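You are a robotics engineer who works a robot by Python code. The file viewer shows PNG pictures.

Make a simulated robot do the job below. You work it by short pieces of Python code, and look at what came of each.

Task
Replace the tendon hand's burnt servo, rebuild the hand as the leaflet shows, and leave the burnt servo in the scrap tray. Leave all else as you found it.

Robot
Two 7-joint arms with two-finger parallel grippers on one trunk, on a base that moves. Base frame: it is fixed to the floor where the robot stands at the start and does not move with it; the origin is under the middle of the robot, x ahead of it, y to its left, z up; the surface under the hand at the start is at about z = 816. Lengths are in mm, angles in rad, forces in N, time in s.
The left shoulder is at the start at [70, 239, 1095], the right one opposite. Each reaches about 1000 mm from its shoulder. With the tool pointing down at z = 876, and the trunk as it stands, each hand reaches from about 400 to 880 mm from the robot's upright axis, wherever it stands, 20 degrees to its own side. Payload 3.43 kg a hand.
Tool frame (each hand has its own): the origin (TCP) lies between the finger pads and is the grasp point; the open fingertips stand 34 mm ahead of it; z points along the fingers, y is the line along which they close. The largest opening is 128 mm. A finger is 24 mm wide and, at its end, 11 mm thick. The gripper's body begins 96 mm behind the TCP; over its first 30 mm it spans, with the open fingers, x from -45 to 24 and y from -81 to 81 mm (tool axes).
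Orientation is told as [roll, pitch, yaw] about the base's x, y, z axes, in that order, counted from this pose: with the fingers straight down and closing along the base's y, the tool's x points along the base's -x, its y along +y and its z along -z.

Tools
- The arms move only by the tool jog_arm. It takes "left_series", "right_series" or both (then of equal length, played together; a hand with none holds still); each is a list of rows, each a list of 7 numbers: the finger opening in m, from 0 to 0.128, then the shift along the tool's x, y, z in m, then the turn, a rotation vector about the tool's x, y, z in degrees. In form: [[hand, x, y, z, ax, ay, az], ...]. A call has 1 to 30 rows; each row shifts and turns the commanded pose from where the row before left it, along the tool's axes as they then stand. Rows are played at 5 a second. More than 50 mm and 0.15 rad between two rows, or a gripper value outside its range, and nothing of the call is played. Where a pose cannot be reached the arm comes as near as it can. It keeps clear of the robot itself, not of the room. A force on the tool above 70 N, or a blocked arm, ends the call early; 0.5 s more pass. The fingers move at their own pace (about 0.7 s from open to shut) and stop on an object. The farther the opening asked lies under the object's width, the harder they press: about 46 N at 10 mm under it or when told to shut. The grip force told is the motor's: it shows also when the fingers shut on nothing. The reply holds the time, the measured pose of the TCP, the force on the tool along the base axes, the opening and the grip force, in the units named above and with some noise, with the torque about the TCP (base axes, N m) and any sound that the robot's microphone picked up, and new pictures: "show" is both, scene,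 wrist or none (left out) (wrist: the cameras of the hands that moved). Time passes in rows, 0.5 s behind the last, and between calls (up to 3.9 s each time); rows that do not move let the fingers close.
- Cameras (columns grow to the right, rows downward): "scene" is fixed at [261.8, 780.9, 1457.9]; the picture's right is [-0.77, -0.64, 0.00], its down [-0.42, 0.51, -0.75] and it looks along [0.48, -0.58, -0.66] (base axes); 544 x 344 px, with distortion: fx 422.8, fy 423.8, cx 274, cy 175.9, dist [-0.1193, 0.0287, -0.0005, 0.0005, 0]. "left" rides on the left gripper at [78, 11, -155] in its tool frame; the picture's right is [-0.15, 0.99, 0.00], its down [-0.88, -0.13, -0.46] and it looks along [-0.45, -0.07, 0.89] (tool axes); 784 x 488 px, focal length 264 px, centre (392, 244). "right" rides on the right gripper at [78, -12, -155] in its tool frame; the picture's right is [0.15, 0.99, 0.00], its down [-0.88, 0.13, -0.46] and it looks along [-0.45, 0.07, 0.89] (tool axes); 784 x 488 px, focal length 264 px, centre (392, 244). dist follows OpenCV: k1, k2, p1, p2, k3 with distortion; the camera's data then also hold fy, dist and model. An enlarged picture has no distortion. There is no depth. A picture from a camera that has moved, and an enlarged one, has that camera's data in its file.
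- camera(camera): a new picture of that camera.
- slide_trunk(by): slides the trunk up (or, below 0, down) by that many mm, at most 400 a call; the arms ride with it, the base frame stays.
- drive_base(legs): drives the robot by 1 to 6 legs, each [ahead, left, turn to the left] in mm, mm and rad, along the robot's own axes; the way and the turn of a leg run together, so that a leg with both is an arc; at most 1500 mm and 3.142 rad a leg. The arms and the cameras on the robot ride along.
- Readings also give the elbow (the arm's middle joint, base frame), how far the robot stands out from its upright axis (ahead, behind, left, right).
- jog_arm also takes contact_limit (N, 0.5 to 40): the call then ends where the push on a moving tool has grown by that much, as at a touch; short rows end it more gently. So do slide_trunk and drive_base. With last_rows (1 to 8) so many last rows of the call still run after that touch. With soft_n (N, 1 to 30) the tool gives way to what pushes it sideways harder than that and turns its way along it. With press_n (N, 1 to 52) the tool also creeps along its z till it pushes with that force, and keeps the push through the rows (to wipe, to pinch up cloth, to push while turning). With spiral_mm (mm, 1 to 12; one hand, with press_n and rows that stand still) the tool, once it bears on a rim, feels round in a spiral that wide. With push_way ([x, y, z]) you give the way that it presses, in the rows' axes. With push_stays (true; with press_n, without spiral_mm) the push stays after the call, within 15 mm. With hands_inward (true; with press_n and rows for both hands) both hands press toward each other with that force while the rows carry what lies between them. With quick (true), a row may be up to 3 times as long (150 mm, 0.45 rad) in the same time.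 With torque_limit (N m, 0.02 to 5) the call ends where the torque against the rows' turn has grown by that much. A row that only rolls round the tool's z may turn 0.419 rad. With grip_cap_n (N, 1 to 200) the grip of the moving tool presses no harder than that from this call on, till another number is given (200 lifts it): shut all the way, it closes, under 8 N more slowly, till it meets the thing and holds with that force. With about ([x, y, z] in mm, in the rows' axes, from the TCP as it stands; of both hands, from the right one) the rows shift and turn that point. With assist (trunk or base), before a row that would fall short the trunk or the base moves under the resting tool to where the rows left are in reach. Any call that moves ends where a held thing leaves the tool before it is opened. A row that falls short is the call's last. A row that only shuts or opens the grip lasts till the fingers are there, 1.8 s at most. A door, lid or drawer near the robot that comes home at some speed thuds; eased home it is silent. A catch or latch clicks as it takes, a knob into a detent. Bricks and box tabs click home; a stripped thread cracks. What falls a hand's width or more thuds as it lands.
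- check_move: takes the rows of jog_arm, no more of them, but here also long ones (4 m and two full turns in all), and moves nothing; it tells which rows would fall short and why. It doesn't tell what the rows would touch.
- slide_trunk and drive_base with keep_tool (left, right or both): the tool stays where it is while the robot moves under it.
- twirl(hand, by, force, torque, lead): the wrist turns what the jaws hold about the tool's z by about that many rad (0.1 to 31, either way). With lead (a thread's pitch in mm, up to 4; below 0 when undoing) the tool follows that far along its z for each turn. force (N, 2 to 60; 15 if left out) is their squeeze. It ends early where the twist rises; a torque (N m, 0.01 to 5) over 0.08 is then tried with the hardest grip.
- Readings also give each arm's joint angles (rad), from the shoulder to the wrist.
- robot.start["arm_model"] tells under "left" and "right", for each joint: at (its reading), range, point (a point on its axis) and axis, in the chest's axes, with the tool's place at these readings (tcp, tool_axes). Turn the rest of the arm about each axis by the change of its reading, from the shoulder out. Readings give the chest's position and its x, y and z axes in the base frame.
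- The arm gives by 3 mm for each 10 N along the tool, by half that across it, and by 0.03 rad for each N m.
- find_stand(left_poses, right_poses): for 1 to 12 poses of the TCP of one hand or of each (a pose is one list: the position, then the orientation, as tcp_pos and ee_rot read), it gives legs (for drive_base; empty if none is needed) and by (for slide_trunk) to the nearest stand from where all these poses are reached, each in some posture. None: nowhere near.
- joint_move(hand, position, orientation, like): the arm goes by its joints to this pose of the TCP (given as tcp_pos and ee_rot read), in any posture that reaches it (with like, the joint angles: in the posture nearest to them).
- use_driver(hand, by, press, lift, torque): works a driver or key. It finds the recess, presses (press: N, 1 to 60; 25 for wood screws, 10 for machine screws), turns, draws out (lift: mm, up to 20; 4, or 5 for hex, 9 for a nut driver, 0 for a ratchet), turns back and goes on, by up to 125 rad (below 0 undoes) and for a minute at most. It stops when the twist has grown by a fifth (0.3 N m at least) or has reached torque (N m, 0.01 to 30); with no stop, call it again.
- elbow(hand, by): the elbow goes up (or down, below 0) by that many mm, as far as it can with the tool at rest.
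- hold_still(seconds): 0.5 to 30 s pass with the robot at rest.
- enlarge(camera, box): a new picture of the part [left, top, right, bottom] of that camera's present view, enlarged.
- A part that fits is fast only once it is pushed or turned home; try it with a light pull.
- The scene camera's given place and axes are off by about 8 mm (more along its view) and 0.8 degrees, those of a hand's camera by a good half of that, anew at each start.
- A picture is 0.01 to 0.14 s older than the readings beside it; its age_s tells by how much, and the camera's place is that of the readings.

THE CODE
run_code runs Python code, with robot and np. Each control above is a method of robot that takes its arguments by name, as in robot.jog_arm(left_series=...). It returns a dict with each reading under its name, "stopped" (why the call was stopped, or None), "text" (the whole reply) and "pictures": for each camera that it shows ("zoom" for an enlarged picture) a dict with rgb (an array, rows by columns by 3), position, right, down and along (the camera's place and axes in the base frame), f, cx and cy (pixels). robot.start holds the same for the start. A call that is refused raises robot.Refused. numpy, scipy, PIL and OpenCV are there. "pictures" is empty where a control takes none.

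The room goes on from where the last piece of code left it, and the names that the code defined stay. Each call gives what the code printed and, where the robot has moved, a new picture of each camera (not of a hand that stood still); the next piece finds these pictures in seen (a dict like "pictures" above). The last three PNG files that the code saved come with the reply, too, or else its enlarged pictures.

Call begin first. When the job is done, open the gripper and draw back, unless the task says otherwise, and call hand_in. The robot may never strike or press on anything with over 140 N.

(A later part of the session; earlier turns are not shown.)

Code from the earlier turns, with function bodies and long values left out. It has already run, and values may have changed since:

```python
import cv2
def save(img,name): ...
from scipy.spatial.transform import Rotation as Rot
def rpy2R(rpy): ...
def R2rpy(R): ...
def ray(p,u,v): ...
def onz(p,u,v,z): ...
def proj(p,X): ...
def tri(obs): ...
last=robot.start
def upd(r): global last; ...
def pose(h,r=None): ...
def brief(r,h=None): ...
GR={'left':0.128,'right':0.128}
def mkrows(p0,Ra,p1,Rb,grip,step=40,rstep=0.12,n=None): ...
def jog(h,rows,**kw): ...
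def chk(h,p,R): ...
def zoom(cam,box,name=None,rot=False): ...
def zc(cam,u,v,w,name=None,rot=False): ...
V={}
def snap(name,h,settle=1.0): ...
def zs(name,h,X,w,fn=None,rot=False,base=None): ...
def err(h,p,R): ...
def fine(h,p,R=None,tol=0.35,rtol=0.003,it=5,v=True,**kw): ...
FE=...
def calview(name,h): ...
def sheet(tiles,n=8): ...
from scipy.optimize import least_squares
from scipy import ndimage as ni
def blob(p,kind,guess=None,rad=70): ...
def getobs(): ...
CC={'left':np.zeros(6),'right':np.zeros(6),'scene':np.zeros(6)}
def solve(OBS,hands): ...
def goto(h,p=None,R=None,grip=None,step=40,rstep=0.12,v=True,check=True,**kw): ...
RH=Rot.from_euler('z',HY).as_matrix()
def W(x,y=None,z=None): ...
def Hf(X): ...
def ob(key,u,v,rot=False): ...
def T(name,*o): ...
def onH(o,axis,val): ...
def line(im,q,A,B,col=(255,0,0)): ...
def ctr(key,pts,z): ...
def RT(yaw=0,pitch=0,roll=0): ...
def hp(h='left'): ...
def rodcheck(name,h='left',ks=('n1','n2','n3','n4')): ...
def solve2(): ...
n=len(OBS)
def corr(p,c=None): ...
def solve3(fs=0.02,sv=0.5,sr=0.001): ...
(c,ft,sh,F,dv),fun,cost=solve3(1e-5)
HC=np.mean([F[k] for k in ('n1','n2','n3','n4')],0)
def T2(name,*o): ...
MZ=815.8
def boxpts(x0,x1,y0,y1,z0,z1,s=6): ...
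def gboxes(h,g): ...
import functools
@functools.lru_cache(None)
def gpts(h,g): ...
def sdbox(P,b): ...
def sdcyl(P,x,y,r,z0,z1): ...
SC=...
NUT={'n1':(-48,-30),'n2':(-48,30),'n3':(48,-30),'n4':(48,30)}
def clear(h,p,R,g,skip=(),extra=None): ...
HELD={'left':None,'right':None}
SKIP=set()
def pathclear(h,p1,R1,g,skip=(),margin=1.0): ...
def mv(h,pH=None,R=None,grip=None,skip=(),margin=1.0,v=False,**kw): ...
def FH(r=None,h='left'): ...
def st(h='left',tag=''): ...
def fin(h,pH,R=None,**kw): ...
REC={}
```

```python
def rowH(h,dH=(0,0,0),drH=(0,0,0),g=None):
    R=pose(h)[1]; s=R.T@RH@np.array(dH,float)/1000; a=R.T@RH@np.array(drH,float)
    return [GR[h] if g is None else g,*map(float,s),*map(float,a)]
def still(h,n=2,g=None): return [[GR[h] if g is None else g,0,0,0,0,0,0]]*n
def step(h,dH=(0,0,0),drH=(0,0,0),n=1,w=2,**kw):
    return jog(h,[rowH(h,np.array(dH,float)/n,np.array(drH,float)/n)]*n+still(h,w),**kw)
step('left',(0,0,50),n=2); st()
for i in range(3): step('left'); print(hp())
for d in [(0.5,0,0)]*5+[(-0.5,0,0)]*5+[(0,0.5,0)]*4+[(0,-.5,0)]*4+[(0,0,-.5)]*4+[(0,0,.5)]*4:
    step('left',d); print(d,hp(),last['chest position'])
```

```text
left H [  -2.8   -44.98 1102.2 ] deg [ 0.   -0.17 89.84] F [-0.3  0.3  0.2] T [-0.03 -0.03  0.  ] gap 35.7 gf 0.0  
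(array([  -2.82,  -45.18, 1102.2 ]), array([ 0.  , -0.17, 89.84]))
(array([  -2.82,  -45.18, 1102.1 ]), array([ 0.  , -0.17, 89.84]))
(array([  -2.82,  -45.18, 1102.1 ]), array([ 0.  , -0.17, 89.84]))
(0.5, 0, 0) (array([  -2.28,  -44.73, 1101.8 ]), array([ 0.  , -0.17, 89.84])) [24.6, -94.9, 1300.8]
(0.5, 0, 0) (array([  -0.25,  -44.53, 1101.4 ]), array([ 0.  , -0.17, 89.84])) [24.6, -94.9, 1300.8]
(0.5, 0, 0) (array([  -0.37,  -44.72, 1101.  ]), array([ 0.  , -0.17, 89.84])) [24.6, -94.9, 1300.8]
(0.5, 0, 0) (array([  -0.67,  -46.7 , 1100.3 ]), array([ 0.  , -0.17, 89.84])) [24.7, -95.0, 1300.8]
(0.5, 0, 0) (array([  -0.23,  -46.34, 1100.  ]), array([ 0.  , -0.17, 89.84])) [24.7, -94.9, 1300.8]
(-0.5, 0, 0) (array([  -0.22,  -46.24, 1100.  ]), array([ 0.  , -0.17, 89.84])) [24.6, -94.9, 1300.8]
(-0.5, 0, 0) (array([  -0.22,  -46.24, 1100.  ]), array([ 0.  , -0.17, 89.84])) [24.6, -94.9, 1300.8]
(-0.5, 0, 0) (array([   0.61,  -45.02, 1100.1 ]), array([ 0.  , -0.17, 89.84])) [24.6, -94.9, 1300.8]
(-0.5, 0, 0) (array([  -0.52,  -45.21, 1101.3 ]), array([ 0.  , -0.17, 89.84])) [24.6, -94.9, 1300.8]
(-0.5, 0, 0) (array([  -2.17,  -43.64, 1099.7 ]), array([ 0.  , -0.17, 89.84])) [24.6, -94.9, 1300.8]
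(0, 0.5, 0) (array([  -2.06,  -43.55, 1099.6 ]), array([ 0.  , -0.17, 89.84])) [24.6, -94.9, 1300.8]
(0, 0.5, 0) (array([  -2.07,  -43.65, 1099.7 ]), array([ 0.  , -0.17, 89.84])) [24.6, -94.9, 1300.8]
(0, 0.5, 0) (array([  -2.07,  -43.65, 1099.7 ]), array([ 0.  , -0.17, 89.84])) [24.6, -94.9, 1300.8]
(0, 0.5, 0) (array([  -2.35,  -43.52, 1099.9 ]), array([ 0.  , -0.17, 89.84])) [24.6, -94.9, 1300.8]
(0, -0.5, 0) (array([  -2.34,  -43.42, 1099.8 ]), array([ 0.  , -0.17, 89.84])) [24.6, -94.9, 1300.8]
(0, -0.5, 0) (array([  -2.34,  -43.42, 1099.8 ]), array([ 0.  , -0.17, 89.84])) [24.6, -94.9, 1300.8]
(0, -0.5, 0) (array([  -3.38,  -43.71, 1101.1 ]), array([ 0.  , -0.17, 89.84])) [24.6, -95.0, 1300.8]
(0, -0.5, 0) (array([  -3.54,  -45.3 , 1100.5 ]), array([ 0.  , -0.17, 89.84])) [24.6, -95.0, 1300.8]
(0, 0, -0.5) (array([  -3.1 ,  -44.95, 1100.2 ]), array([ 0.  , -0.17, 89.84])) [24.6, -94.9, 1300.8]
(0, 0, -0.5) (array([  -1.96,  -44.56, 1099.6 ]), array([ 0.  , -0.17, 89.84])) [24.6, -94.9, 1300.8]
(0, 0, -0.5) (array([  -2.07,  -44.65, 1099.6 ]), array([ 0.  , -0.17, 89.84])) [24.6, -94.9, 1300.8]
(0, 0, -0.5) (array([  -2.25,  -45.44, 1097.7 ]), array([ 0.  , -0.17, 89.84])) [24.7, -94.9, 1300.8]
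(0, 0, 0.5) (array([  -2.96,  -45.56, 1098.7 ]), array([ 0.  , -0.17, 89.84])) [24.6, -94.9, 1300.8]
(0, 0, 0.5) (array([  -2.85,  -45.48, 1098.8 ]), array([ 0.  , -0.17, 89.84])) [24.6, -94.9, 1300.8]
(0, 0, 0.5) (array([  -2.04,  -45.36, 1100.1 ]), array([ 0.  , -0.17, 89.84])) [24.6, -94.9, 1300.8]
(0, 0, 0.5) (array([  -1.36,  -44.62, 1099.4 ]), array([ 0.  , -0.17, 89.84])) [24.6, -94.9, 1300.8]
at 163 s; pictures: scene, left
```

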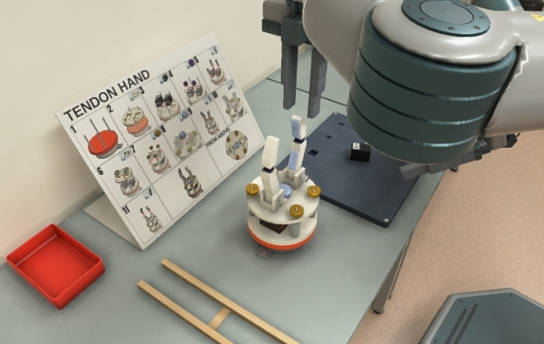

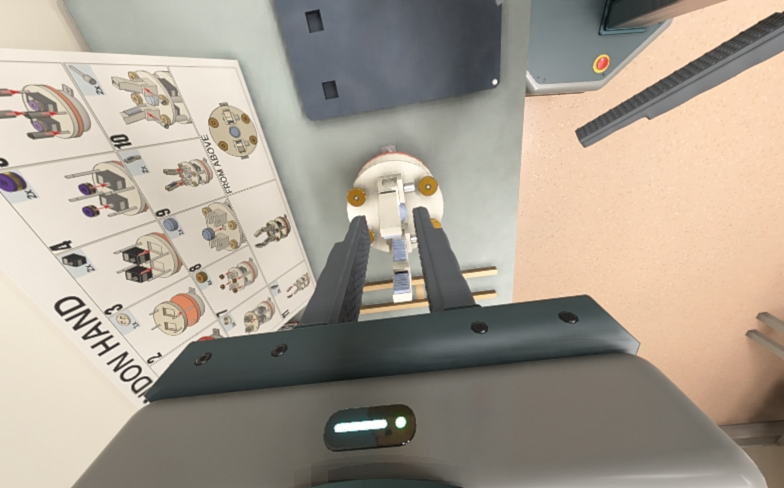

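```python
def rodoff(h='left',ks=('n1','n3')):
    p=robot.camera(camera=h)['pictures'][h]; o=[]
    for k in ks:
        z=zs('tmp',h,FE[k],131,base=p); b=blob(z,k[0],proj(corr(z),FE[k]))
        if b: o.append(onH(('tmp',*b[1]),2,FE[k][2])-Hf(FE[k]))
    return np.mean(o,0).round(2)
cum=np.zeros(3)
for d in [(0,0,0)]+[(0.5,0,0)]*6+[(0,-0.5,0)]*4+[(0.1,0,0)]*4+[(2,0,0),(-2,0,0)]*2:
    step('left',d); cum+=d; print(cum,hp()[0],'minus cmd',(hp()[0]-cum).round(1),'rod offset',rodoff()[:2],last['left_joint angles'])
save(V['tmp']['rgb'][:50,:50],'a.png')
```

```text
[0. 0. 0.] [  -1.39  -44.92 1099.5 ] minus cmd [  -1.4  -44.9 1099.5] rod offset [0.53 0.09] [1.597, 1.014, -1.503, 1.801, 1.599, -1.658, 2.461]
[0.5 0.  0. ] [  -0.84  -44.47 1099.1 ] minus cmd [  -1.3  -44.5 1099.1] rod offset [0.51 0.03] [1.597, 1.014, -1.503, 1.799, 1.597, -1.658, 2.459]
[1. 0. 0.] [  -1.09  -43.95 1099.9 ] minus cmd [  -2.1  -44.  1099.9] rod offset [0.48 1.22] [1.595, 1.014, -1.503, 1.798, 1.597, -1.656, 2.457]
[1.5 0.  0. ] [  -1.51  -44.1  1099.6 ] minus cmd [  -3.   -44.1 1099.6] rod offset [0.46 1.21] [1.595, 1.014, -1.503, 1.799, 1.597, -1.656, 2.457]
[2. 0. 0.] [  -1.05  -43.55 1100.3 ] minus cmd [  -3.   -43.6 1100.3] rod offset [0.44 1.24] [1.597, 1.014, -1.503, 1.798, 1.597, -1.658, 2.456]
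[2.5 0.  0. ] [   0.    -45.06 1101.5 ] minus cmd [  -2.5  -45.1 1101.5] rod offset [-0.75 -0.15] [1.597, 1.012, -1.501, 1.794, 1.597, -1.658, 2.454]
[3. 0. 0.] [   2.04  -44.77 1101.  ] minus cmd [  -1.   -44.8 1101. ] rod offset [-0.82  0.2 ] [1.597, 1.009, -1.501, 1.791, 1.597, -1.658, 2.454]
[ 3.  -0.5  0. ] [   1.42  -45.91 1099.6 ] minus cmd [  -1.6  -45.4 1099.6] rod offset [0.39 1.45] [1.595, 1.007, -1.501, 1.791, 1.597, -1.658, 2.456]
[ 3. -1.  0.] [   1.32  -45.9  1099.6 ] minus cmd [  -1.7  -44.9 1099.6] rod offset [0.43 1.47] [1.595, 1.007, -1.501, 1.791, 1.597, -1.658, 2.456]
[ 3.  -1.5  0. ] [   1.4   -47.11 1099.1 ] minus cmd [  -1.6  -45.6 1099.1] rod offset [0.4 1.8] [1.595, 1.007, -1.501, 1.794, 1.595, -1.656, 2.461]
[ 3. -2.  0.] [   1.29  -47.2  1099.  ] minus cmd [  -1.7  -45.2 1099. ] rod offset [0.46 1.81] [1.595, 1.007, -1.501, 1.794, 1.597, -1.656, 2.461]
[ 3.1 -2.   0. ] [   0.93  -47.77 1100.7 ] minus cmd [  -2.2  -45.8 1100.7] rod offset [1.37 0.99] [1.595, 1.007, -1.501, 1.796, 1.597, -1.658, 2.461]
[ 3.2 -2.   0. ] [   0.85  -47.56 1100.3 ] minus cmd [  -2.4  -45.6 1100.3] rod offset [-0.82  0.75] [1.595, 1.005, -1.501, 1.792, 1.597, -1.658, 2.461]
[ 3.3 -2.   0. ] [   0.75  -47.55 1100.2 ] minus cmd [  -2.6  -45.6 1100.2] rod offset [-0.78  0.72] [1.595, 1.005, -1.501, 1.792, 1.597, -1.658, 2.461]
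[ 3.4 -2.   0. ] [   0.76  -47.45 1100.3 ] minus cmd [  -2.6  -45.4 1100.3] rod offset [-0.78  0.73] [1.595, 1.005, -1.501, 1.792, 1.597, -1.658, 2.461]
[ 5.4 -2.   0. ] [   4.46  -48.63 1099.5 ] minus cmd [  -0.9  -46.6 1099.5] rod offset [-0.97 -0.06] [1.595, 1.0, -1.501, 1.784, 1.595, -1.658, 2.456]
[ 3.4 -2.   0. ] [   2.04  -47.78 1099.1 ] minus cmd [  -1.4  -45.8 1099.1] rod offset [ 0.44 -0.25] [1.595, 1.005, -1.499, 1.792, 1.595, -1.66, 2.459]
[ 5.4 -2.   0. ] [   3.8   -47.26 1100.  ] minus cmd [  -1.6  -45.3 1100. ] rod offset [0.82 0.39] [1.595, 1.002, -1.499, 1.784, 1.597, -1.66, 2.454]
[ 3.4 -2.   0. ] [   1.47  -46.42 1101.6 ] minus cmd [  -1.9  -44.4 1101.6] rod offset [-0.91  1.05] [1.595, 1.007, -1.497, 1.792, 1.597, -1.662, 2.459]
at 176 s; pictures: scene, a.png
```

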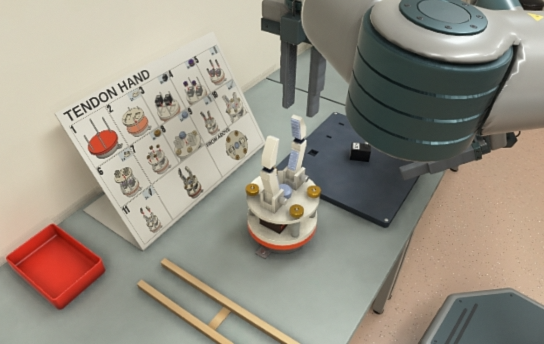

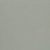

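```python
pref=robot.camera(camera='left')['pictures']['left']
def rawoff(h='left',ks=('n1','n3')):
    o=[]
    for k in ks:
        z=zs('tmp',h,FE[k],131,base=pref)
        for kk in ('position','right','down','along'): z[kk]=pref[kk]
        b=blob(z,k[0],proj(corr(z),FE[k]))
        if b: o.append(Hf(FE[k])-onH(('tmp',*b[1]),2,FE[k][2]))
    return np.mean(o,0)
cum=np.zeros(3); o0=rawoff(); h0=hp()[0]
for d in [(0,0,0)]+[(-0.4,0,0)]*7+[(0.4,0,0)]*4+[(0,0.4,0)]*5+[(0,-0.4,0)]*4+[(0,0,0)]*2:
    step('left',d); cum+=d; print(cum[:2],'read',(hp()[0]-h0).round(1),hp()[1],'true',(rawoff()-o0)[:2].round(2))
save(V['tmp']['rgb'][:50,:50],'a.png')
```

```text
[0. 0.] read [-0.2  0.   0.3] [ 0.   -0.17 89.84] true [-0.25  0.01]
[-0.4  0. ] read [-1.3  0.  -1.6] [ 0.   -0.17 89.84] true [-0.56 -0.53]
[-0.8  0. ] read [-0.6 -0.8 -1.9] [ 0.   -0.17 89.84] true [-0.41 -1.24]
[-1.2  0. ] read [-0.7  0.1 -1.1] [ 0.   -0.17 89.84] true [-1.23 -0.56]
[-1.6  0. ] read [-1.  -0.4 -1.6] [ 0.   -0.17 89.84] true [-1.62 -1.15]
[-2.  0.] read [-1.3  0.3 -1.8] [ 0.   -0.17 89.84] true [-1.16 -0.79]
[-2.4  0. ] read [-1.9  0.1 -3.1] [ 0.   -0.17 89.84] true [-2.31 -1.52]
[-2.8  0. ] read [-2.3  0.  -2.6] [ 0.   -0.17 89.84] true [-2.78 -1.43]
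[-2.4  0. ] read [-1.8  0.5 -2.8] [ 0.   -0.17 89.84] true [-2.25 -1.08]
[-2.  0.] read [-0.7 -0.  -1. ] [ 0.   -0.17 89.84] true [-1.62 -1.07]
[-1.6  0. ] read [-0.6 -0.1 -0.9] [ 0.   -0.17 89.84] true [-1.36 -1.17]
[-1.2  0. ] read [-1.3 -1.6 -0.9] [ 0.   -0.17 89.84] true [-1.19 -1.85]
[-1.2  0.4] read [-1.1 -0.4  0.8] [ 0.   -0.17 89.84] true [-0.79 -1.  ]
[-1.2  0.8] read [-0.4 -0.4 -1.5] [ 0.   -0.17 89.84] true [-0.36 -0.93]
[-1.2  1.2] read [-1.   0.  -1.4] [ 0.   -0.17 89.84] true [-0.51  0.63]
[-1.2  1.6] read [-2.3  2.  -1. ] [ 0.   -0.17 89.84] true [-1.26  1.32]
[-1.2  2. ] read [-1.9  2.4 -1.4] [ 0.   -0.17 89.84] true [-0.86  1.66]
[-1.2  1.6] read [-0.8  1.6 -1.2] [ 0.   -0.17 89.84] true [-0.01  1.24]
[-1.2  1.2] read [ 0.2  1.  -2.1] [ 0.   -0.17 89.84] true [0.39 0.43]
[-1.2  0.8] read [ 0.2  1.  -2. ] [ 0.   -0.17 89.84] true [0.42 0.42]
[-1.2  0.4] read [-0.1  0.8 -2.3] [ 0.   -0.17 89.84] true [0.14 0.23]
[-1.2  0.4] read [-0.2  0.9 -2.4] [ 0.   -0.17 89.84] true [0.03 0.26]
[-1.2  0.4] read [-0.2  0.9 -2.4] [ 0.   -0.17 89.84] true [0.04 0.25]
at 193 s; pictures: scene, a.png
```

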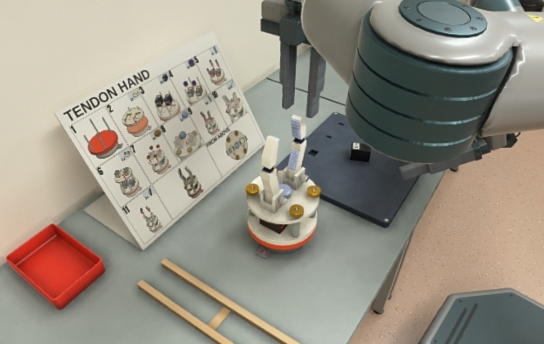

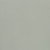

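```python
def fin(h,pH,R=None,tol=0.9,rtol=0.004,it=3):
    p=W(pH); R=pose(h)[1] if R is None else R
    for i in range(it):
        dp,dr=err(h,p,R)
        if np.linalg.norm(dp)<tol and np.linalg.norm(dr)<rtol: break
        k=1 if i==0 else 0.6
        step(h,k*dp@RH,k*np.degrees(dr)@RH,n=max(1,int(np.linalg.norm(dp)/30)+1))
def close(h,cap):
    r=jog(h,still(h,8,0.0),grip_cap_n=cap); r=step(h,w=3); return r
def opn(h,g):
    return jog(h,still(h,4,g))
def relax(h,axes=(0,1),tol=1.2,it=6,k=0.12,F0=(0,0,0)):
    m=np.zeros(3); m[list(axes)]=1
    for i in range(it):
        f=(FH(h=h)-F0)*m
        if np.linalg.norm(f)<tol: break
        step(h,np.clip(f*k,-1.5,1.5),w=3)
    st(h,'relaxed %d'%i)
mv('left',(0,-47,1050),RT(90),contact_limit=4); fin('left',(0,-47,1050),RT(90)); st()
close('left',35); st(); print(last['text'])
relax('left',(0,1,2))
zs('tipR_g','left',W(0,-49,1010),131,'a.png'); zs('o1','right',W(0,-30,1020),131,'b.png',True);
```

```text
left H [  -1.39  -45.92 1049.6 ] deg [ 0.    0.11 90.24] F [0.1 0.1 0.1] T [0.   0.03 0.01] gap 35.7 gf 0.1  
 left H [  -1.13  -46.35 1050.1 ] deg [ 0.    0.17 90.07] F [1.  0.3 1.3] T [ 0.04 -0.06  0.03] gap 17.3 gf 31.9  
t: 201.0
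left_tcp_pos: [608.3, 275.2, 1050.1]
left_ee_rot: [0.0, 0.003, 1.673]
left_contact_force: [1.1, -0.1, 1.5]
left_mean force: [0.99, 0.38, 1.28]
left_wrist_torque: [0.05, -0.06, 0.03]
left_finger_gap: 17.3
left_finger_force: 31.9
left_joint angles: [1.55, 1.018, -1.553, 1.805, 1.557, -1.569, 2.459]
left_elbow: [342.4, 491.1, 1290.8]
right_tcp_pos: [451.4, 156.4, 1011.2]
right_ee_rot: [-0.001, -1.136, 0.715]
right_contact_force: [0.1, 0.0, -0.2]
right_mean force: [-0.05, 0.01, 0.1]
right_wrist_torque: [-0.04, 0.01, -0.01]
right_finger_gap: 127.9
right_finger_force: 0.0
right_joint angles: [1.494, -0.23, -2.087, 2.108, 0.112, -1.532, 1.97]
right_elbow: [497.8, -211.7, 1248.7]
left joints allow a turn about the tool's z of: [5.411, -0.524]
trunk travel left (down, up): [-775.0, 165.0]
robot x, y, heading: [20.8, -97.2, 0.001]
stands out: [656.0, 299.0, 664.0, 309.0]
chest position: [24.8, -95.4, 1294.0]
chest axes: [[1.0, -0.0005, -0.0039], [0.0005, 1.0, -0.0023], [0.0039, 0.0023, 1.0]]
relaxed 3 left H [  -0.49  -46.92 1050.8 ] deg [ 0.11  0.29 90.07] F [ 0.2 -0.2  1. ] T [-0.01 -0.07  0.  ] gap 17.3 gf 31.6
at 204 s; pictures: scene, left, a.png, b.png
```

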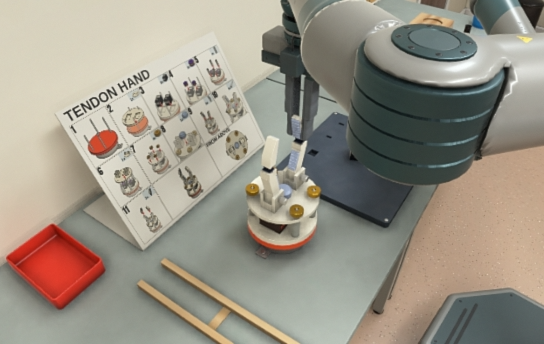

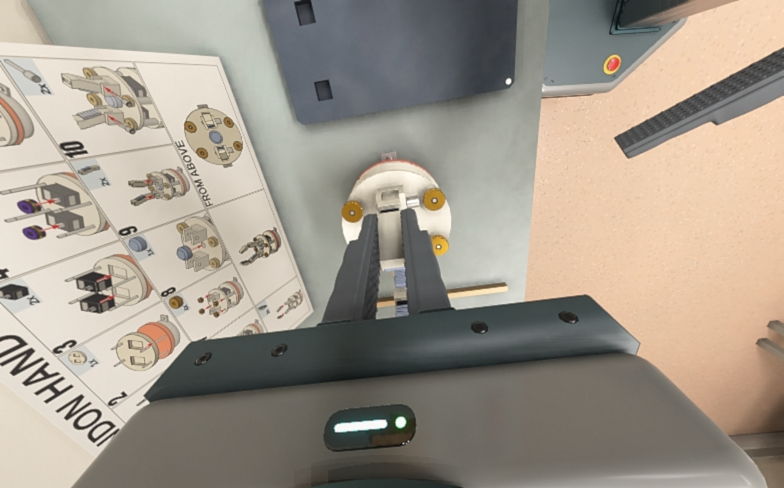

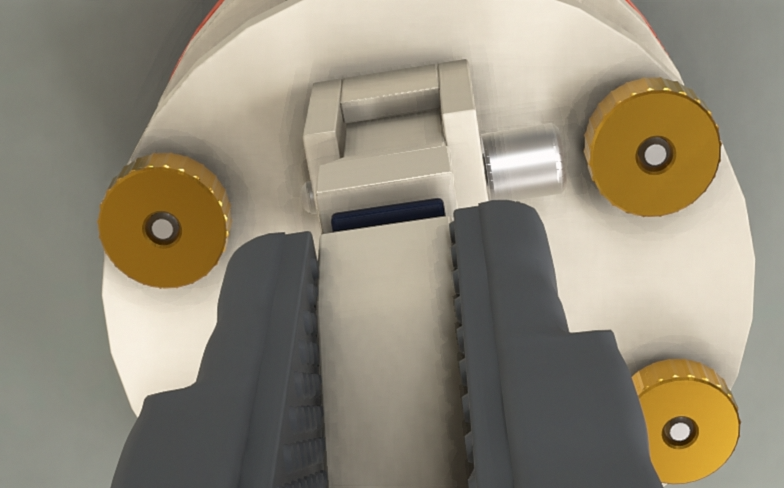

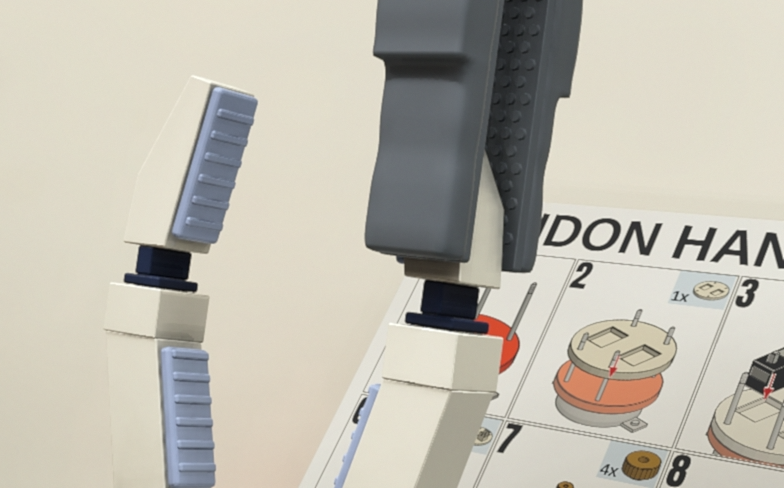

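```python
REC['tipR_home']=pose('left')
def creep(h,dH,n,fmax=25,v=True,lat=0.0):
    d=np.array(dH,float); u=d/np.linalg.norm(d); log=[]
    for i in range(n):
        f=FH(h=h); fl=f-(f@u)*u
        r=step(h,d+(np.clip(lat*fl,-0.7,0.7) if np.linalg.norm(fl)>1.5 else 0),w=2); f=FH(h=h)
        snd=[l for l in r['text'].split('\n') if l.startswith(('sound','heard','mic'))]
        if v: print(hp(h)[0],f,r[h+'_finger_gap'],snd or '',r['stopped'] or '')
        if r['stopped'] or np.linalg.norm(f)>fmax: break
creep('left',(0,0,1.5),12,fmax=22,lat=0.1)
print(set(last.keys())-set(robot.start.keys()))
zs('o1','right',W(0,-30,1020),131,'b.png',True);
```

```text
[  -0.87  -45.78 1051.7 ] [-0.2 -0.1 -1.4] 17.3  
[  -0.53  -46.31 1051.9 ] [-0.2  0.9 -3.6] 17.3  
[   0.09  -44.17 1051.7 ] [ 0.2  0.5 -5.9] 17.3  
[  -0.33  -44.32 1052.1 ] [ 0.9  1.1 -8.7] 17.3  
[  -0.96  -45.67 1054.8 ] [ 0.4  1.3 -9.4] 17.3  
[  -0.21  -45.14 1057.8 ] [ 0.   0.6 -6.3] 17.3  
[  -1.37  -44.72 1059.2 ] [ 0.5  0.5 -3.1] 17.3  
[  -2.13  -45.25 1062.2 ] [ 0.   0.3 -0.3] 17.3 ['heard: pop'] 
[  -1.2   -45.04 1063.3 ] [ 0.2 -0.3  0.5] 17.3  
[  -0.61  -44.19 1065.3 ] [-0.2 -0.  -0.6] 17.3  
[  -0.66  -44.69 1067.4 ] [-0.2  0.4 -0.1] 17.3  
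[  -0.79  -43.98 1067.9 ] [ 0.  -0.  -0.2] 17.3  
{'right_mean force', 'left_mean force', "left joints allow a turn about the tool's z of"}
at 213 s; pictures: scene, left, b.png
```

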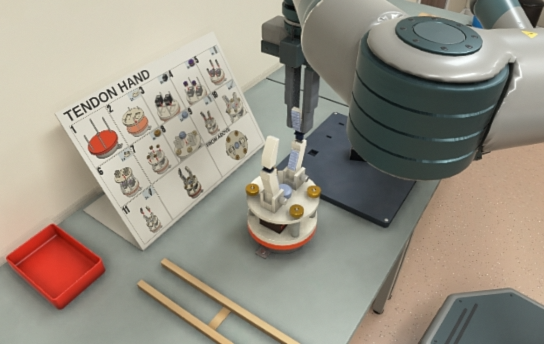

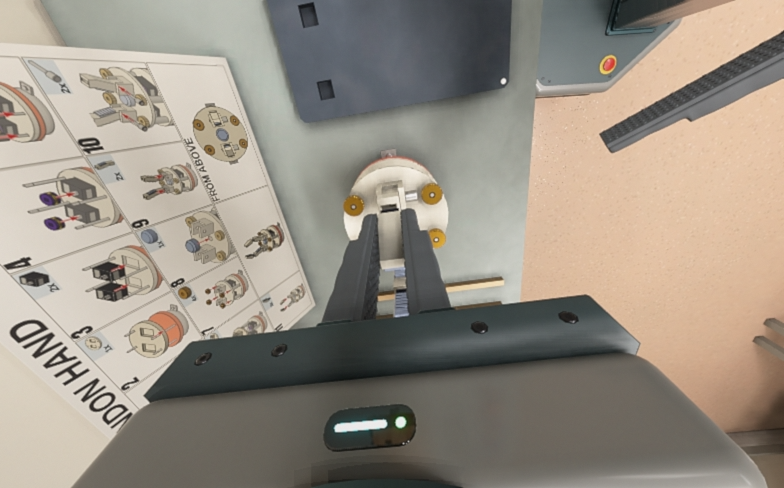

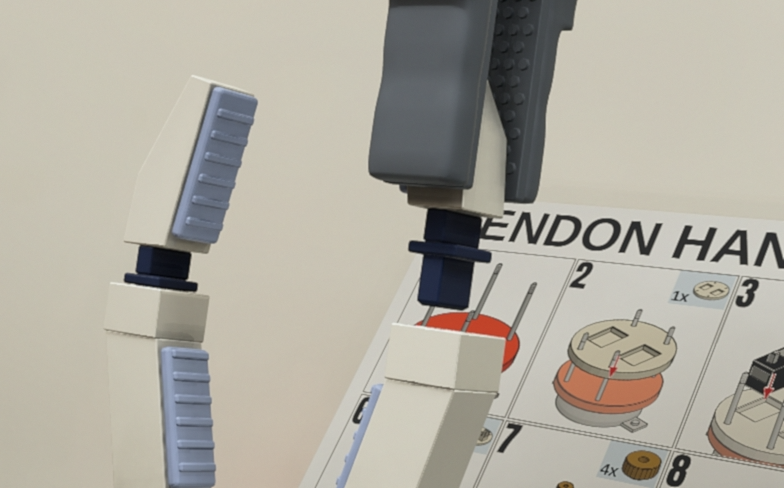

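```python
del SC['tipR']
HELD['left']=boxpts(-16,12,-9,9,-8,64)
step('left',(0,0,12)); zs('o1','right',W(0,-49,1020),131); z=V['o1']; u,v=np.round(proj(corr(z),W(0,-49,1015))).astype(int)
save(cv2.resize(z['rgb'][v-110:v+110,u-150:u+150][::-1,::-1],None,fx=2.5,fy=2.5,interpolation=cv2.INTER_CUBIC),'a.png')
mv('left',(0,-20,1140),RT(90),v=True)
p=snap('t','left'); zs('sockR','left',W(0,-49,999),131,'b.png')
mv('left',(60,-200,1130),RT(90),v=True)
mv('left',(70,-305,930),RT(90),v=True); print(last['left_joint angles'])
p=snap('t','left'); zs('sl2','left',W(70,-326,816),131,'c.png');
```

```text
left H [   0.22  -21.06 1138.8 ] deg [-0.06  0.   90.07] F [ 0.1  0.2 -0.5] T [ 0.03 -0.03  0.01] gap 17.3 gf 31.9  
   clearance (27.1, 'proxR')
 left H [  64.03 -201.72 1132.5 ] deg [-0.06 -0.11 90.07] F [-0.4 -0.5 -0.8] T [-0.02  0.    0.  ] gap 17.3 gf 31.1  
   clearance (47.4, 'tipL')
 left H [  68.22 -304.16  929.5 ] deg [-0.06 -0.11 90.07] F [ 0.5 -0.1  0.2] T [-0.07  0.03  0.  ] gap 17.3 gf 31.3  
   clearance (43.4, 'newservo')
[1.388, 0.414, -1.611, 1.391, 1.417, -1.429, 2.663]
at 220 s; pictures: scene, left, a.png, b.png, c.png
```

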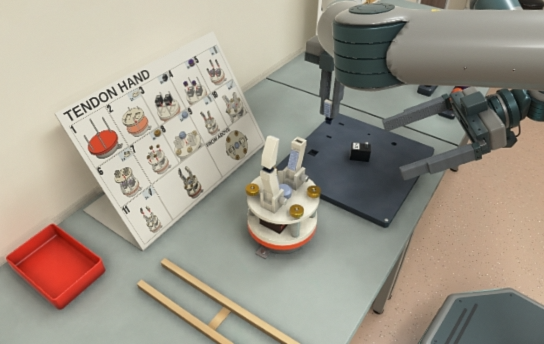

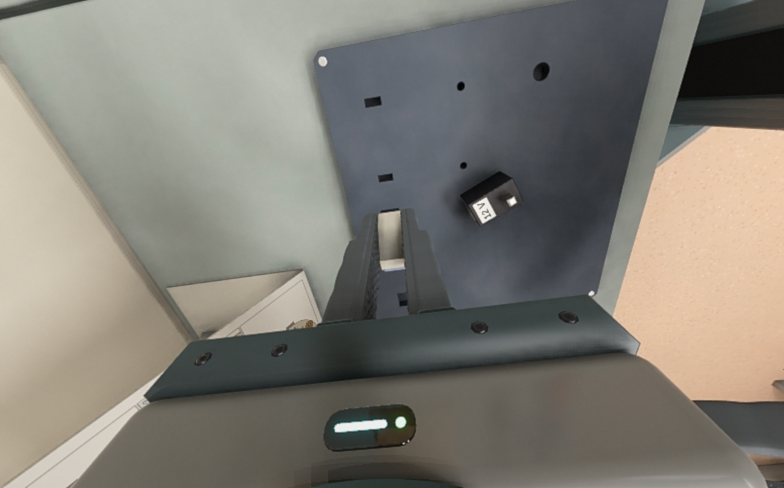

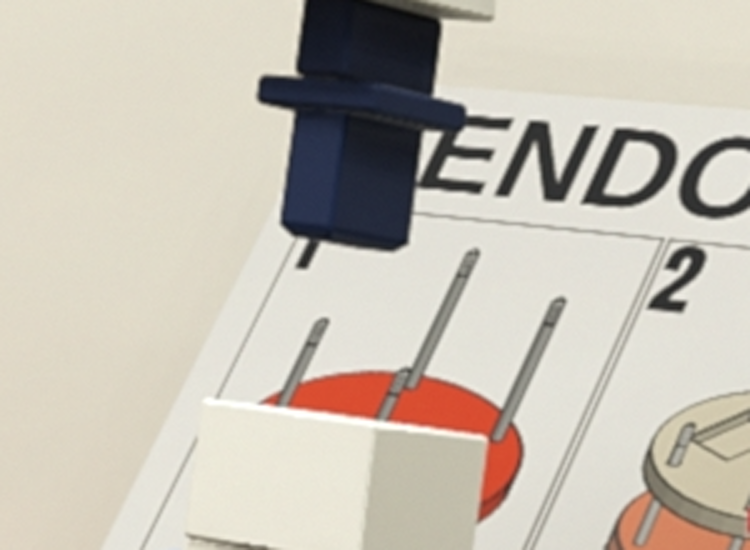

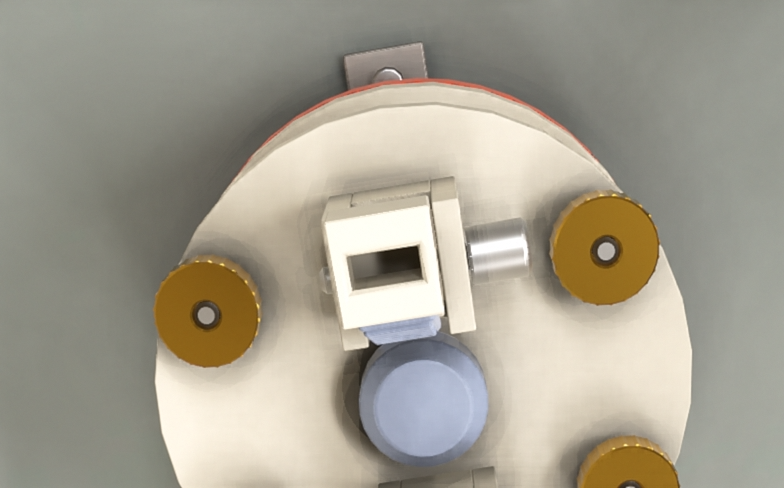

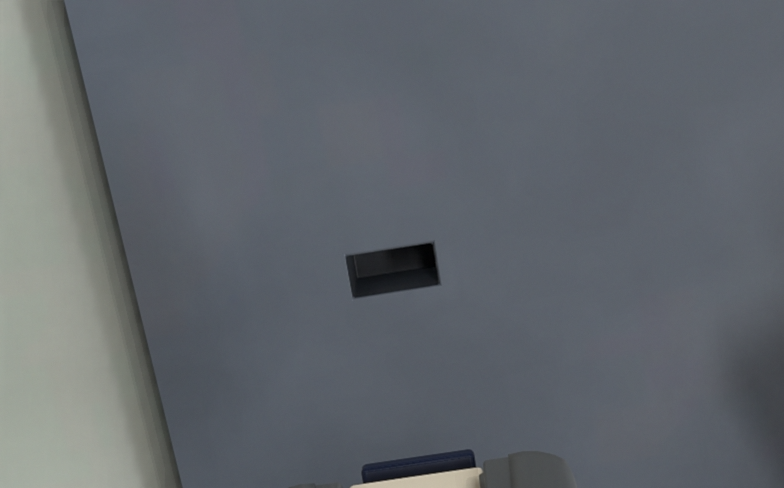

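```python
def pts(key,L,z,pr=True):
    A=np.array([onH((key,u,v),2,z) for u,v in L])
    if pr: print(key,A[:,:2].round(1).tolist(),'ctr',A.mean(0).round(2))
    return A
def intool(key,XH): p=V[key]; return (W(XH)-p['tcp'])@p['R']
top=pts('sockR',[(328,222),(428,202),(444,317),(343,331)],999); so=pts('sockR',[(345,255),(421,244),(427,280),(350,291)],999)
e=pts('tipR_g',[(317,193),(450,173)],999)
pegH=e.mean(0)+(so.mean(0)-top[:2].mean(0)); print('socket in grip picture',pegH,'tool',intool('tipR_g',pegH))
sl=pts('sl2',[(345,255),(434,241),(441,286),(353,298)],815.8)
```

```text
sockR [[9.4, -57.9], [-9.3, -58.6], [-9.2, -37.5], [10.2, -37.9]] ctr [  0.27 -47.98 999.  ]
sockR [[7.4, -51.6], [-6.9, -51.4], [-7.0, -44.8], [7.6, -45.0]] ctr [  0.24 -48.21 999.  ]
tipR_g [[9.0, -56.4], [-9.9, -56.4]] ctr [ -0.46 -56.39 999.  ]
socket in grip picture [ -0.266 -46.351 999.   ] tool [-0.829 -0.327 51.796]
sl2 [[77.5, -328.8], [62.1, -328.8], [62.0, -321.0], [77.5, -321.3]] ctr [  69.78 -324.95  815.8 ]
at 220 s; pictures: none, as the robot has not moved
```

```python
for k,(x,y) in NUT.items(): FE[k]=W(x,y,920.6)
def fix(key,obs=None,v=True):
    p=V[key]
    if 'pos0' not in p: p['pos0']=np.array(p['position']); p['tcp0']=p['tcp'].copy()
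    p['position']=p['pos0']; q=corr(p)
    if obs is None:
        obs=[]
        for k in NUT:
            g=proj(q,FE[k]); b=blob(p,'n',g,rad=25) if (0<g[0]<784 and 0<g[1]<488) else None
            if b: obs.append((FE[k],b[1]))
    def res(x): return np.concatenate([(proj(q,X-x)-uv)*np.linalg.norm(X-q['position'])/q['f']/0.1 for X,uv in obs]+[x/1.5])
    s=least_squares(res,np.zeros(3)); p['position']=p['pos0']+s.x; p['tcp']=p['tcp0']+s.x
    if v: print('fix',key,len(obs),'d',(s.x@RH).round(2),'res',(s.fun[:-3]*0.1).round(2),'true tcp',Hf(p['tcp']).round(2))
    return s.x@RH
fix('sockR');fix('tipR_g');fix('tipR_pre')
top=pts('sockR',[(328,222),(428,202),(444,317),(343,331)],999); so=pts('sockR',[(345,255),(421,244),(427,280),(350,291)],999)
e=pts('tipR_g',[(317,193),(450,173)],999); pts('tipR_pre',[(315,195),(447,169)],999)
print(intool('tipR_g',so.mean(0)))
```

```text
fix sockR 2 d [ 0.03 -0.03  0.63] res [ 0.01 -0.02 -0.01  0.03] true tcp [   0.09  -19.66 1142.03]
fix tipR_g 3 d [-0.14 -1.29 -0.55] res [ 0.05  0.04 -0.05  0.02 -0.   -0.06] true tcp [  -0.63  -48.21 1050.25]
fix tipR_pre 2 d [ 0.33 -0.77  0.09] res [ 0.01  0.03 -0.01 -0.03] true tcp [  -0.84  -46.52 1050.59]
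sockR [[9.5, -57.9], [-9.3, -58.5], [-9.1, -37.4], [10.3, -37.8]] ctr [  0.33 -47.89 999.  ]
sockR [[7.4, -51.6], [-6.9, -51.3], [-7.0, -44.7], [7.6, -44.9]] ctr [  0.3  -48.13 999.  ]
tipR_g [[8.8, -57.9], [-10.1, -57.9]] ctr [ -0.64 -57.86 999.  ]
tipR_pre [[9.7, -56.8], [-9.2, -57.7]] ctr [  0.24 -57.24 999.  ]
[-0.335 -1.029 51.246]
at 220 s; pictures: none, as the robot has not moved
```

```python
SL={'tipR':(70,-326),'tipL':(70,-396)}
mv('left',(70,-326,885),RT(90),margin=-1); fin('left',(70,-326,884),RT(90)); st()
creep('left',(0,0,-2),10,fmax=5,lat=0.1)
zs('o1','scene',W(70,-326,840),91,'a.png');
```

```text
left H [  69.85 -325.83  883.3 ] deg [-0.06  0.11 90.01] F [-0.  -0.2 -0.3] T [-0.   -0.01  0.  ] gap 17.3 gf 30.8  
[  70.17 -325.67  880.2 ] [0.4 0.3 0.1] 17.3  
[  69.48 -327.51  878.5 ] [ 0.1 -0.3 -0.1] 17.3  
[  70.03 -326.05  877.5 ] [0.4 0.2 0.8] 17.3  
[  69.81 -326.23  877.4 ] [-0.4  0.8  6. ] 17.3
at 224 s; pictures: scene, left, a.png
```

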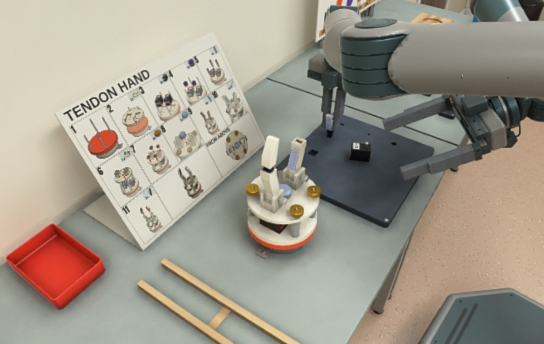

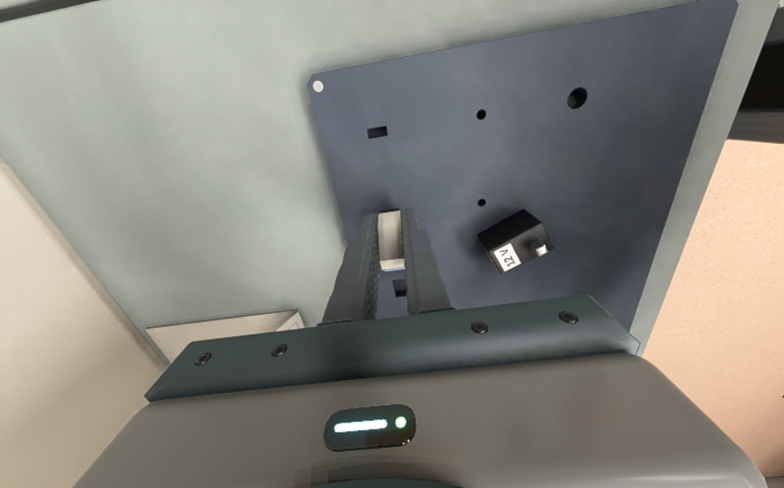

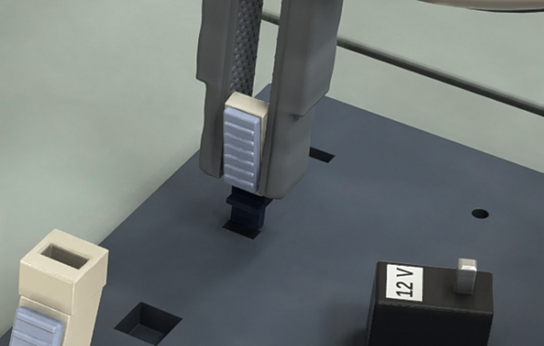

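```python
MF={'slot1':(70,-396),'slot2':(70,-326),'sq1':(70,-246),'sq2':(70,-176),'pin1':(-10,-396),'pin2':(-10,-326),'padh':(-80,-396)}
def darkblob(p,g,rad=30):
    im=p['rgb'].astype(float).mean(2); u,v=np.round(g).astype(int)
    if not(60<u<724 and 60<v<428): return None
    sub=im[v-60:v+60,u-60:u+60]; bg=np.median(np.r_[sub[0],sub[-1],sub[:,0],sub[:,-1]])
    m=ni.binary_fill_holes(ni.binary_closing(sub<bg*0.8,iterations=2))
    n,lab,s_,cen=cv2.connectedComponentsWithStats(m.astype(np.uint8))
    c=[(np.hypot(*(cen[i]-60)),i) for i in range(1,n) if s_[i,4]>300]
    if not c or min(c)[0]>rad: return None
    i=min(c)[1]; return cen[i]+[u-60+0.5,v-60+0.5]
def matfix(names,h='left'):
    p=robot.camera(camera=h)['pictures'][h]; p['hand']=h; p['tcp'],p['R']=pose(h); V['mf']=p; obs=[]
    for k in names:
        X=W(*MF[k],815.8); z=zs('tmp',h,X,131,base=p); b=darkblob(z,proj(corr(z),X))
        if b is not None: obs.append((X,(b-[z['cx'],z['cy']])*p['f']/z['f']+[p['cx'],p['cy']]))
    return fix('mf',obs)
matfix(['slot1','pin1','pin2','padh'])
zs('tmp','left',W(70,-335,816),131,'a.png');
```

```text
fix mf 4 d [-0.64 -0.84 -0.53] res [-0.37 -0.42  0.28 -0.39  0.16 -0.1  -0.07  0.76] true tcp [  69.17 -327.07  876.87]
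at 224 s; pictures: a.png
```

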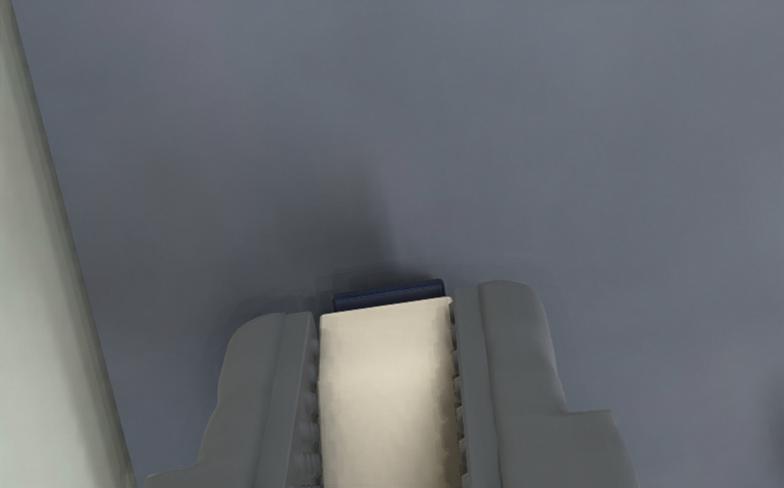

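```python
step('left',(0.6,1.5,1.0)); st()
creep('left',(0,0,-1.5),10,fmax=5,lat=0.1)
zs('o1','scene',W(70,-326,840),91,'a.png');
```

```text
left H [  69.93 -326.04  877.4 ] deg [-0.06  0.23 90.01] F [-0.3 -0.2  4.4] T [-0.07  0.05  0.  ] gap 17.3 gf 31.7  
[  69.95 -325.84  877.4 ] [-0.1 -1.2  3.9] 17.3  
[  69.85 -325.83  877.4 ] [-0.5 -0.6  8.2] 17.3
at 226 s; pictures: scene, a.png
```

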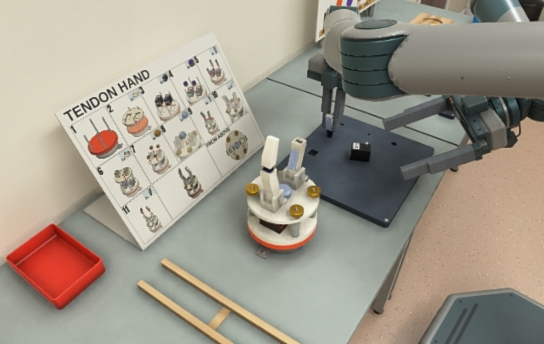

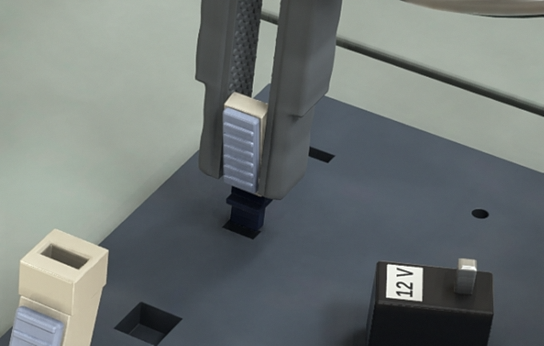

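```python
def ontool(key,u,v,axis,val):
    p=V[key]; a,d=ray(corr(p),u,v); a=(a-p['tcp'])@p['R']; d=d@p['R']; return a+d*(val-a[axis])/d[axis]
print([ontool('tmp',u,v,2,50).round(1) for u,v in [(334,296),(443,279)]],[ontool('tmp',u,v,2,40).round(1) for u,v in [(320,314),(452,297)]])
print([ontool('tipR_g',u,v,2,50).round(1) for u,v in [(332,215),(442,198)]],[ontool('tipR_g',u,v,2,40).round(1) for u,v in [(320,233),(452,216)]])
step('left',(0,0,8)); step('left',(0,12,0)); step('left',w=3); st()
matfix(['slot1','pin1','pin2','padh'])
zs('tmp','left',W(70,-335,816),131,'a.png');
```

```text
[array([ 8.9, -8.2, 50. ]), array([ 9. ,  7.4, 50. ])] [array([10.1, -9.5, 40. ]), array([ 9.7,  8.5, 40. ])]
[array([ 6.3, -7.9, 50. ]), array([ 6.4,  7.8, 50. ])] [array([ 7.5, -8.9, 40. ]), array([ 7.1,  9. , 40. ])]
 left H [  69.88 -312.67  881.4 ] deg [ 0.    0.17 90.01] F [-0.2 -0.2 -0.5] T [ 0.    0.01 -0.01] gap 17.3 gf 31.4  
fix mf 4 d [-0.56 -1.25 -1.31] res [-0.38 -0.49  0.22 -0.54  0.17 -0.13 -0.01  0.96] true tcp [  69.32 -313.92  880.09]
at 229 s; pictures: scene, left, a.png
```

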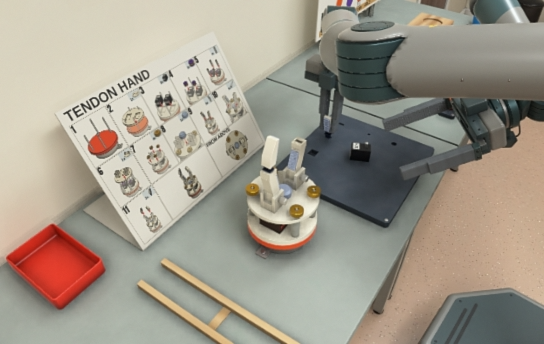

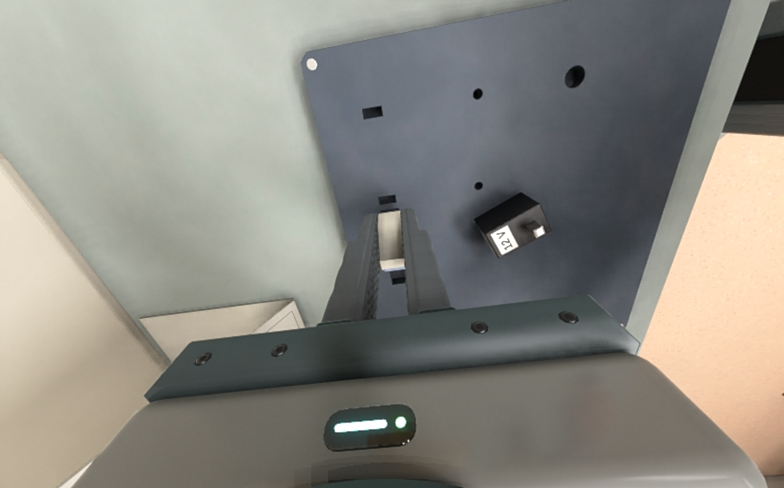

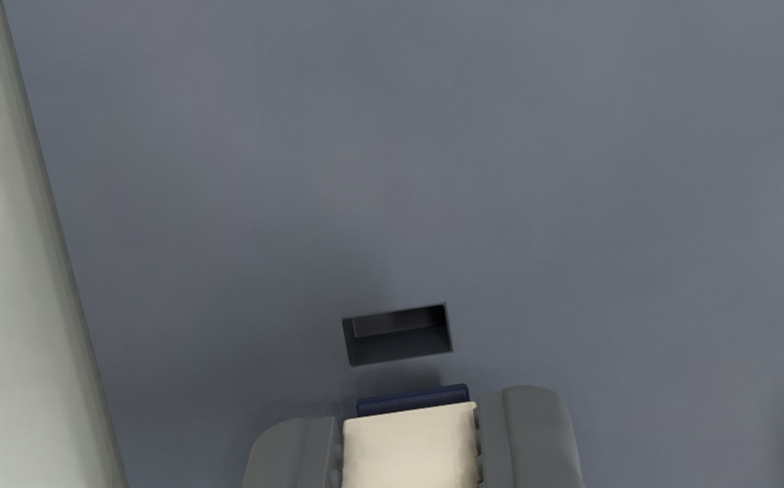

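```python
for k in ['c0','c2','c6','k0','k1','k3','ftz','tipR_pre','tipR_g','sockR','sl2','mf','tmp']:
    p=V[k]; print(k,((np.array(p['position'])-p['tcp'])@p['R']).round(2),(np.array(p['along'])@p['R']).round(4),(np.array(p['right'])@p['R']).round(4),p['f'],p['cx'],p['cy'])
print([ontool('tmp',u,v,2,50).round(1) for u,v in [(357,401),(468,384)]], ontool('tmp',478,394,2,32.5), ontool('tipR_g',453,210,2,32.5))
```

```text
c0 [  76.01   10.72 -156.49] [-0.451 -0.066  0.89 ] [-0.146  0.989 -0.001] 263.5 392.0 244.0
c2 [  76.49   10.99 -154.53] [-0.45  -0.067  0.891] [-0.148  0.989  0.   ] 263.5 392.0 244.0
c6 [  77.47   11.11 -155.7 ] [-0.453 -0.067  0.889] [-0.144  0.99   0.001] 263.5 392.0 244.0
k0 [  77.73    9.88 -155.34] [-0.451 -0.066  0.89 ] [-0.146  0.989 -0.001] 263.5 392.0 244.0
k1 [  77.45   12.44 -154.5 ] [-0.451 -0.067  0.89 ] [-0.148  0.989 -0.001] 263.5 392.0 244.0
k3 [  78.73    9.24 -154.43] [-0.452 -0.065  0.89 ] [-0.146  0.989 -0.001] 263.5 392.0 244.0
ftz [  78.06   11.72 -155.74] [-0.45  -0.065  0.891] [-0.147  0.989 -0.002] 1576.7 395.0 354.7
tipR_pre [  77.6    12.4  -154.98] [-0.451 -0.065  0.89 ] [-0.144  0.99  -0.001] 1567.9 412.8 410.6
tipR_g [  76.29   11.98 -156.1 ] [-0.451 -0.068  0.89 ] [-0.147  0.989  0.   ] 1576.7 401.0 414.6
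sockR [  78.37   11.94 -154.57] [-0.45  -0.068  0.89 ] [-0.149  0.989  0.   ] 1567.9 412.8 738.0
sl2 [  78.12   12.41 -155.97] [-0.452 -0.068  0.89 ] [-0.148  0.989  0.001] 1576.7 430.9 665.9
mf [  77.47   12.84 -156.57] [-0.449 -0.067  0.891] [-0.147  0.989  0.   ] 263.5 392.0 244.0
tmp [  77.47   12.84 -156.57] [-0.449 -0.067  0.891] [-0.147  0.989  0.   ] 1576.7 424.9 600.1
[array([ 7.6, -6.8, 50. ]), array([ 7.7,  9. , 50. ])] [12.162 10.547 32.5  ] [10.616  9.381 32.5  ]
at 229 s; pictures: none, as the robot has not moved
```

```python
def camA(p):
    A=np.stack([p['right'],p['down'],p['along']],1); U,_,Vt=np.linalg.svd(A); return U@Vt
MOUNT={}
for h in ('left','right'):
    seen_={}
    for k,p in V.items():
        if p['hand']==h and 'tcp' in p: seen_[tuple(np.round(p.get('pos0',p['position']),1))]=p
    L=list(seen_.values())
    t=np.array([(np.array(p['position'])-p['tcp'])@p['R'] for p in L]); A=Rot.from_matrix([p['R'].T@camA(p) for p in L]).mean().as_matrix()
    print(h,len(L),t.mean(0),t.std(0),A.T)
    MOUNT[h]=(t.mean(0),A)
MOUNT['left']=(np.array([77.7,11.4,-155.2]),MOUNT['left'][1]); MOUNT['right']=(np.array([77.7,-11.6,-155.2]),MOUNT['right'][1])
def settool(p):
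    if p['hand']=='scene': return p
    t,A=MOUNT[p['hand']]; p['R']=camA(p)@A.T; p['tcp']=np.array(p['position'])-p['R']@t
    if 'pos0' in p: p['tcp0']=p['pos0']-p['R']@t
    return p
for p in V.values(): settool(p)
def snap(name,h,settle=0.6):
    if settle: upd(robot.hold_still(seconds=settle))
    p=robot.camera(camera=h)['pictures'][h]; p['hand']=h; V[name]=settool(p); return p
def zs(name,h,X,w,fn=None,rot=False,base=None):
    p0=base or robot.camera(camera=h)['pictures'][h]
    u,v=proj(p0,X); p=zc(h,u,v,w,fn,rot); p['hand']=h; V[name]=settool(p); return p
(c,ft,sh,F,dv),fun,cost=solve3(1e-5); print('cost',cost,c,ft,sh); print({k:Hf(F[k]).round(1) for k in F}); print(fun[2*n:2*n+12]*0.1)
```

```text
left 21 [  77.777   11.265 -155.534] [0.953 0.931 0.899] [[-0.147  0.989 -0.   ]
 [-0.881 -0.131 -0.456]
 [-0.451 -0.067  0.89 ]]
right 11 [  76.827  -11.275 -155.596] [0.972 0.999 0.98 ] [[ 0.146  0.989 -0.   ]
 [-0.88   0.13  -0.456]
 [-0.451  0.067  0.89 ]]
cost 28.240286372437797 {'left': array([ 1.678, -0.419, -6.008,  0.004, -0.005,  0.008, -0.   ]), 'right': array([ 2.464, -2.166, -1.317, -0.008, -0.003, -0.003, -0.   ])} [11.991  4.07  33.843] [-0.88  -0.548 -0.679]
{'n1': array([-48. , -29.9, 921.3]), 'n2': array([-48. ,  30.1, 921.4]), 'n3': array([ 48. , -30. , 921.4]), 'n4': array([ 48. ,  30. , 921.4]), 'd1': array([-167.1, -137.8,  816.7]), 'd2': array([ 106.5, -431.7,  816.9])}
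[-0.076  0.01   0.115  0.023 -0.049  0.    -0.052 -0.079  0.091  0.008 -0.098  0.05 ]
at 229 s; pictures: none, as the robot has not moved
```

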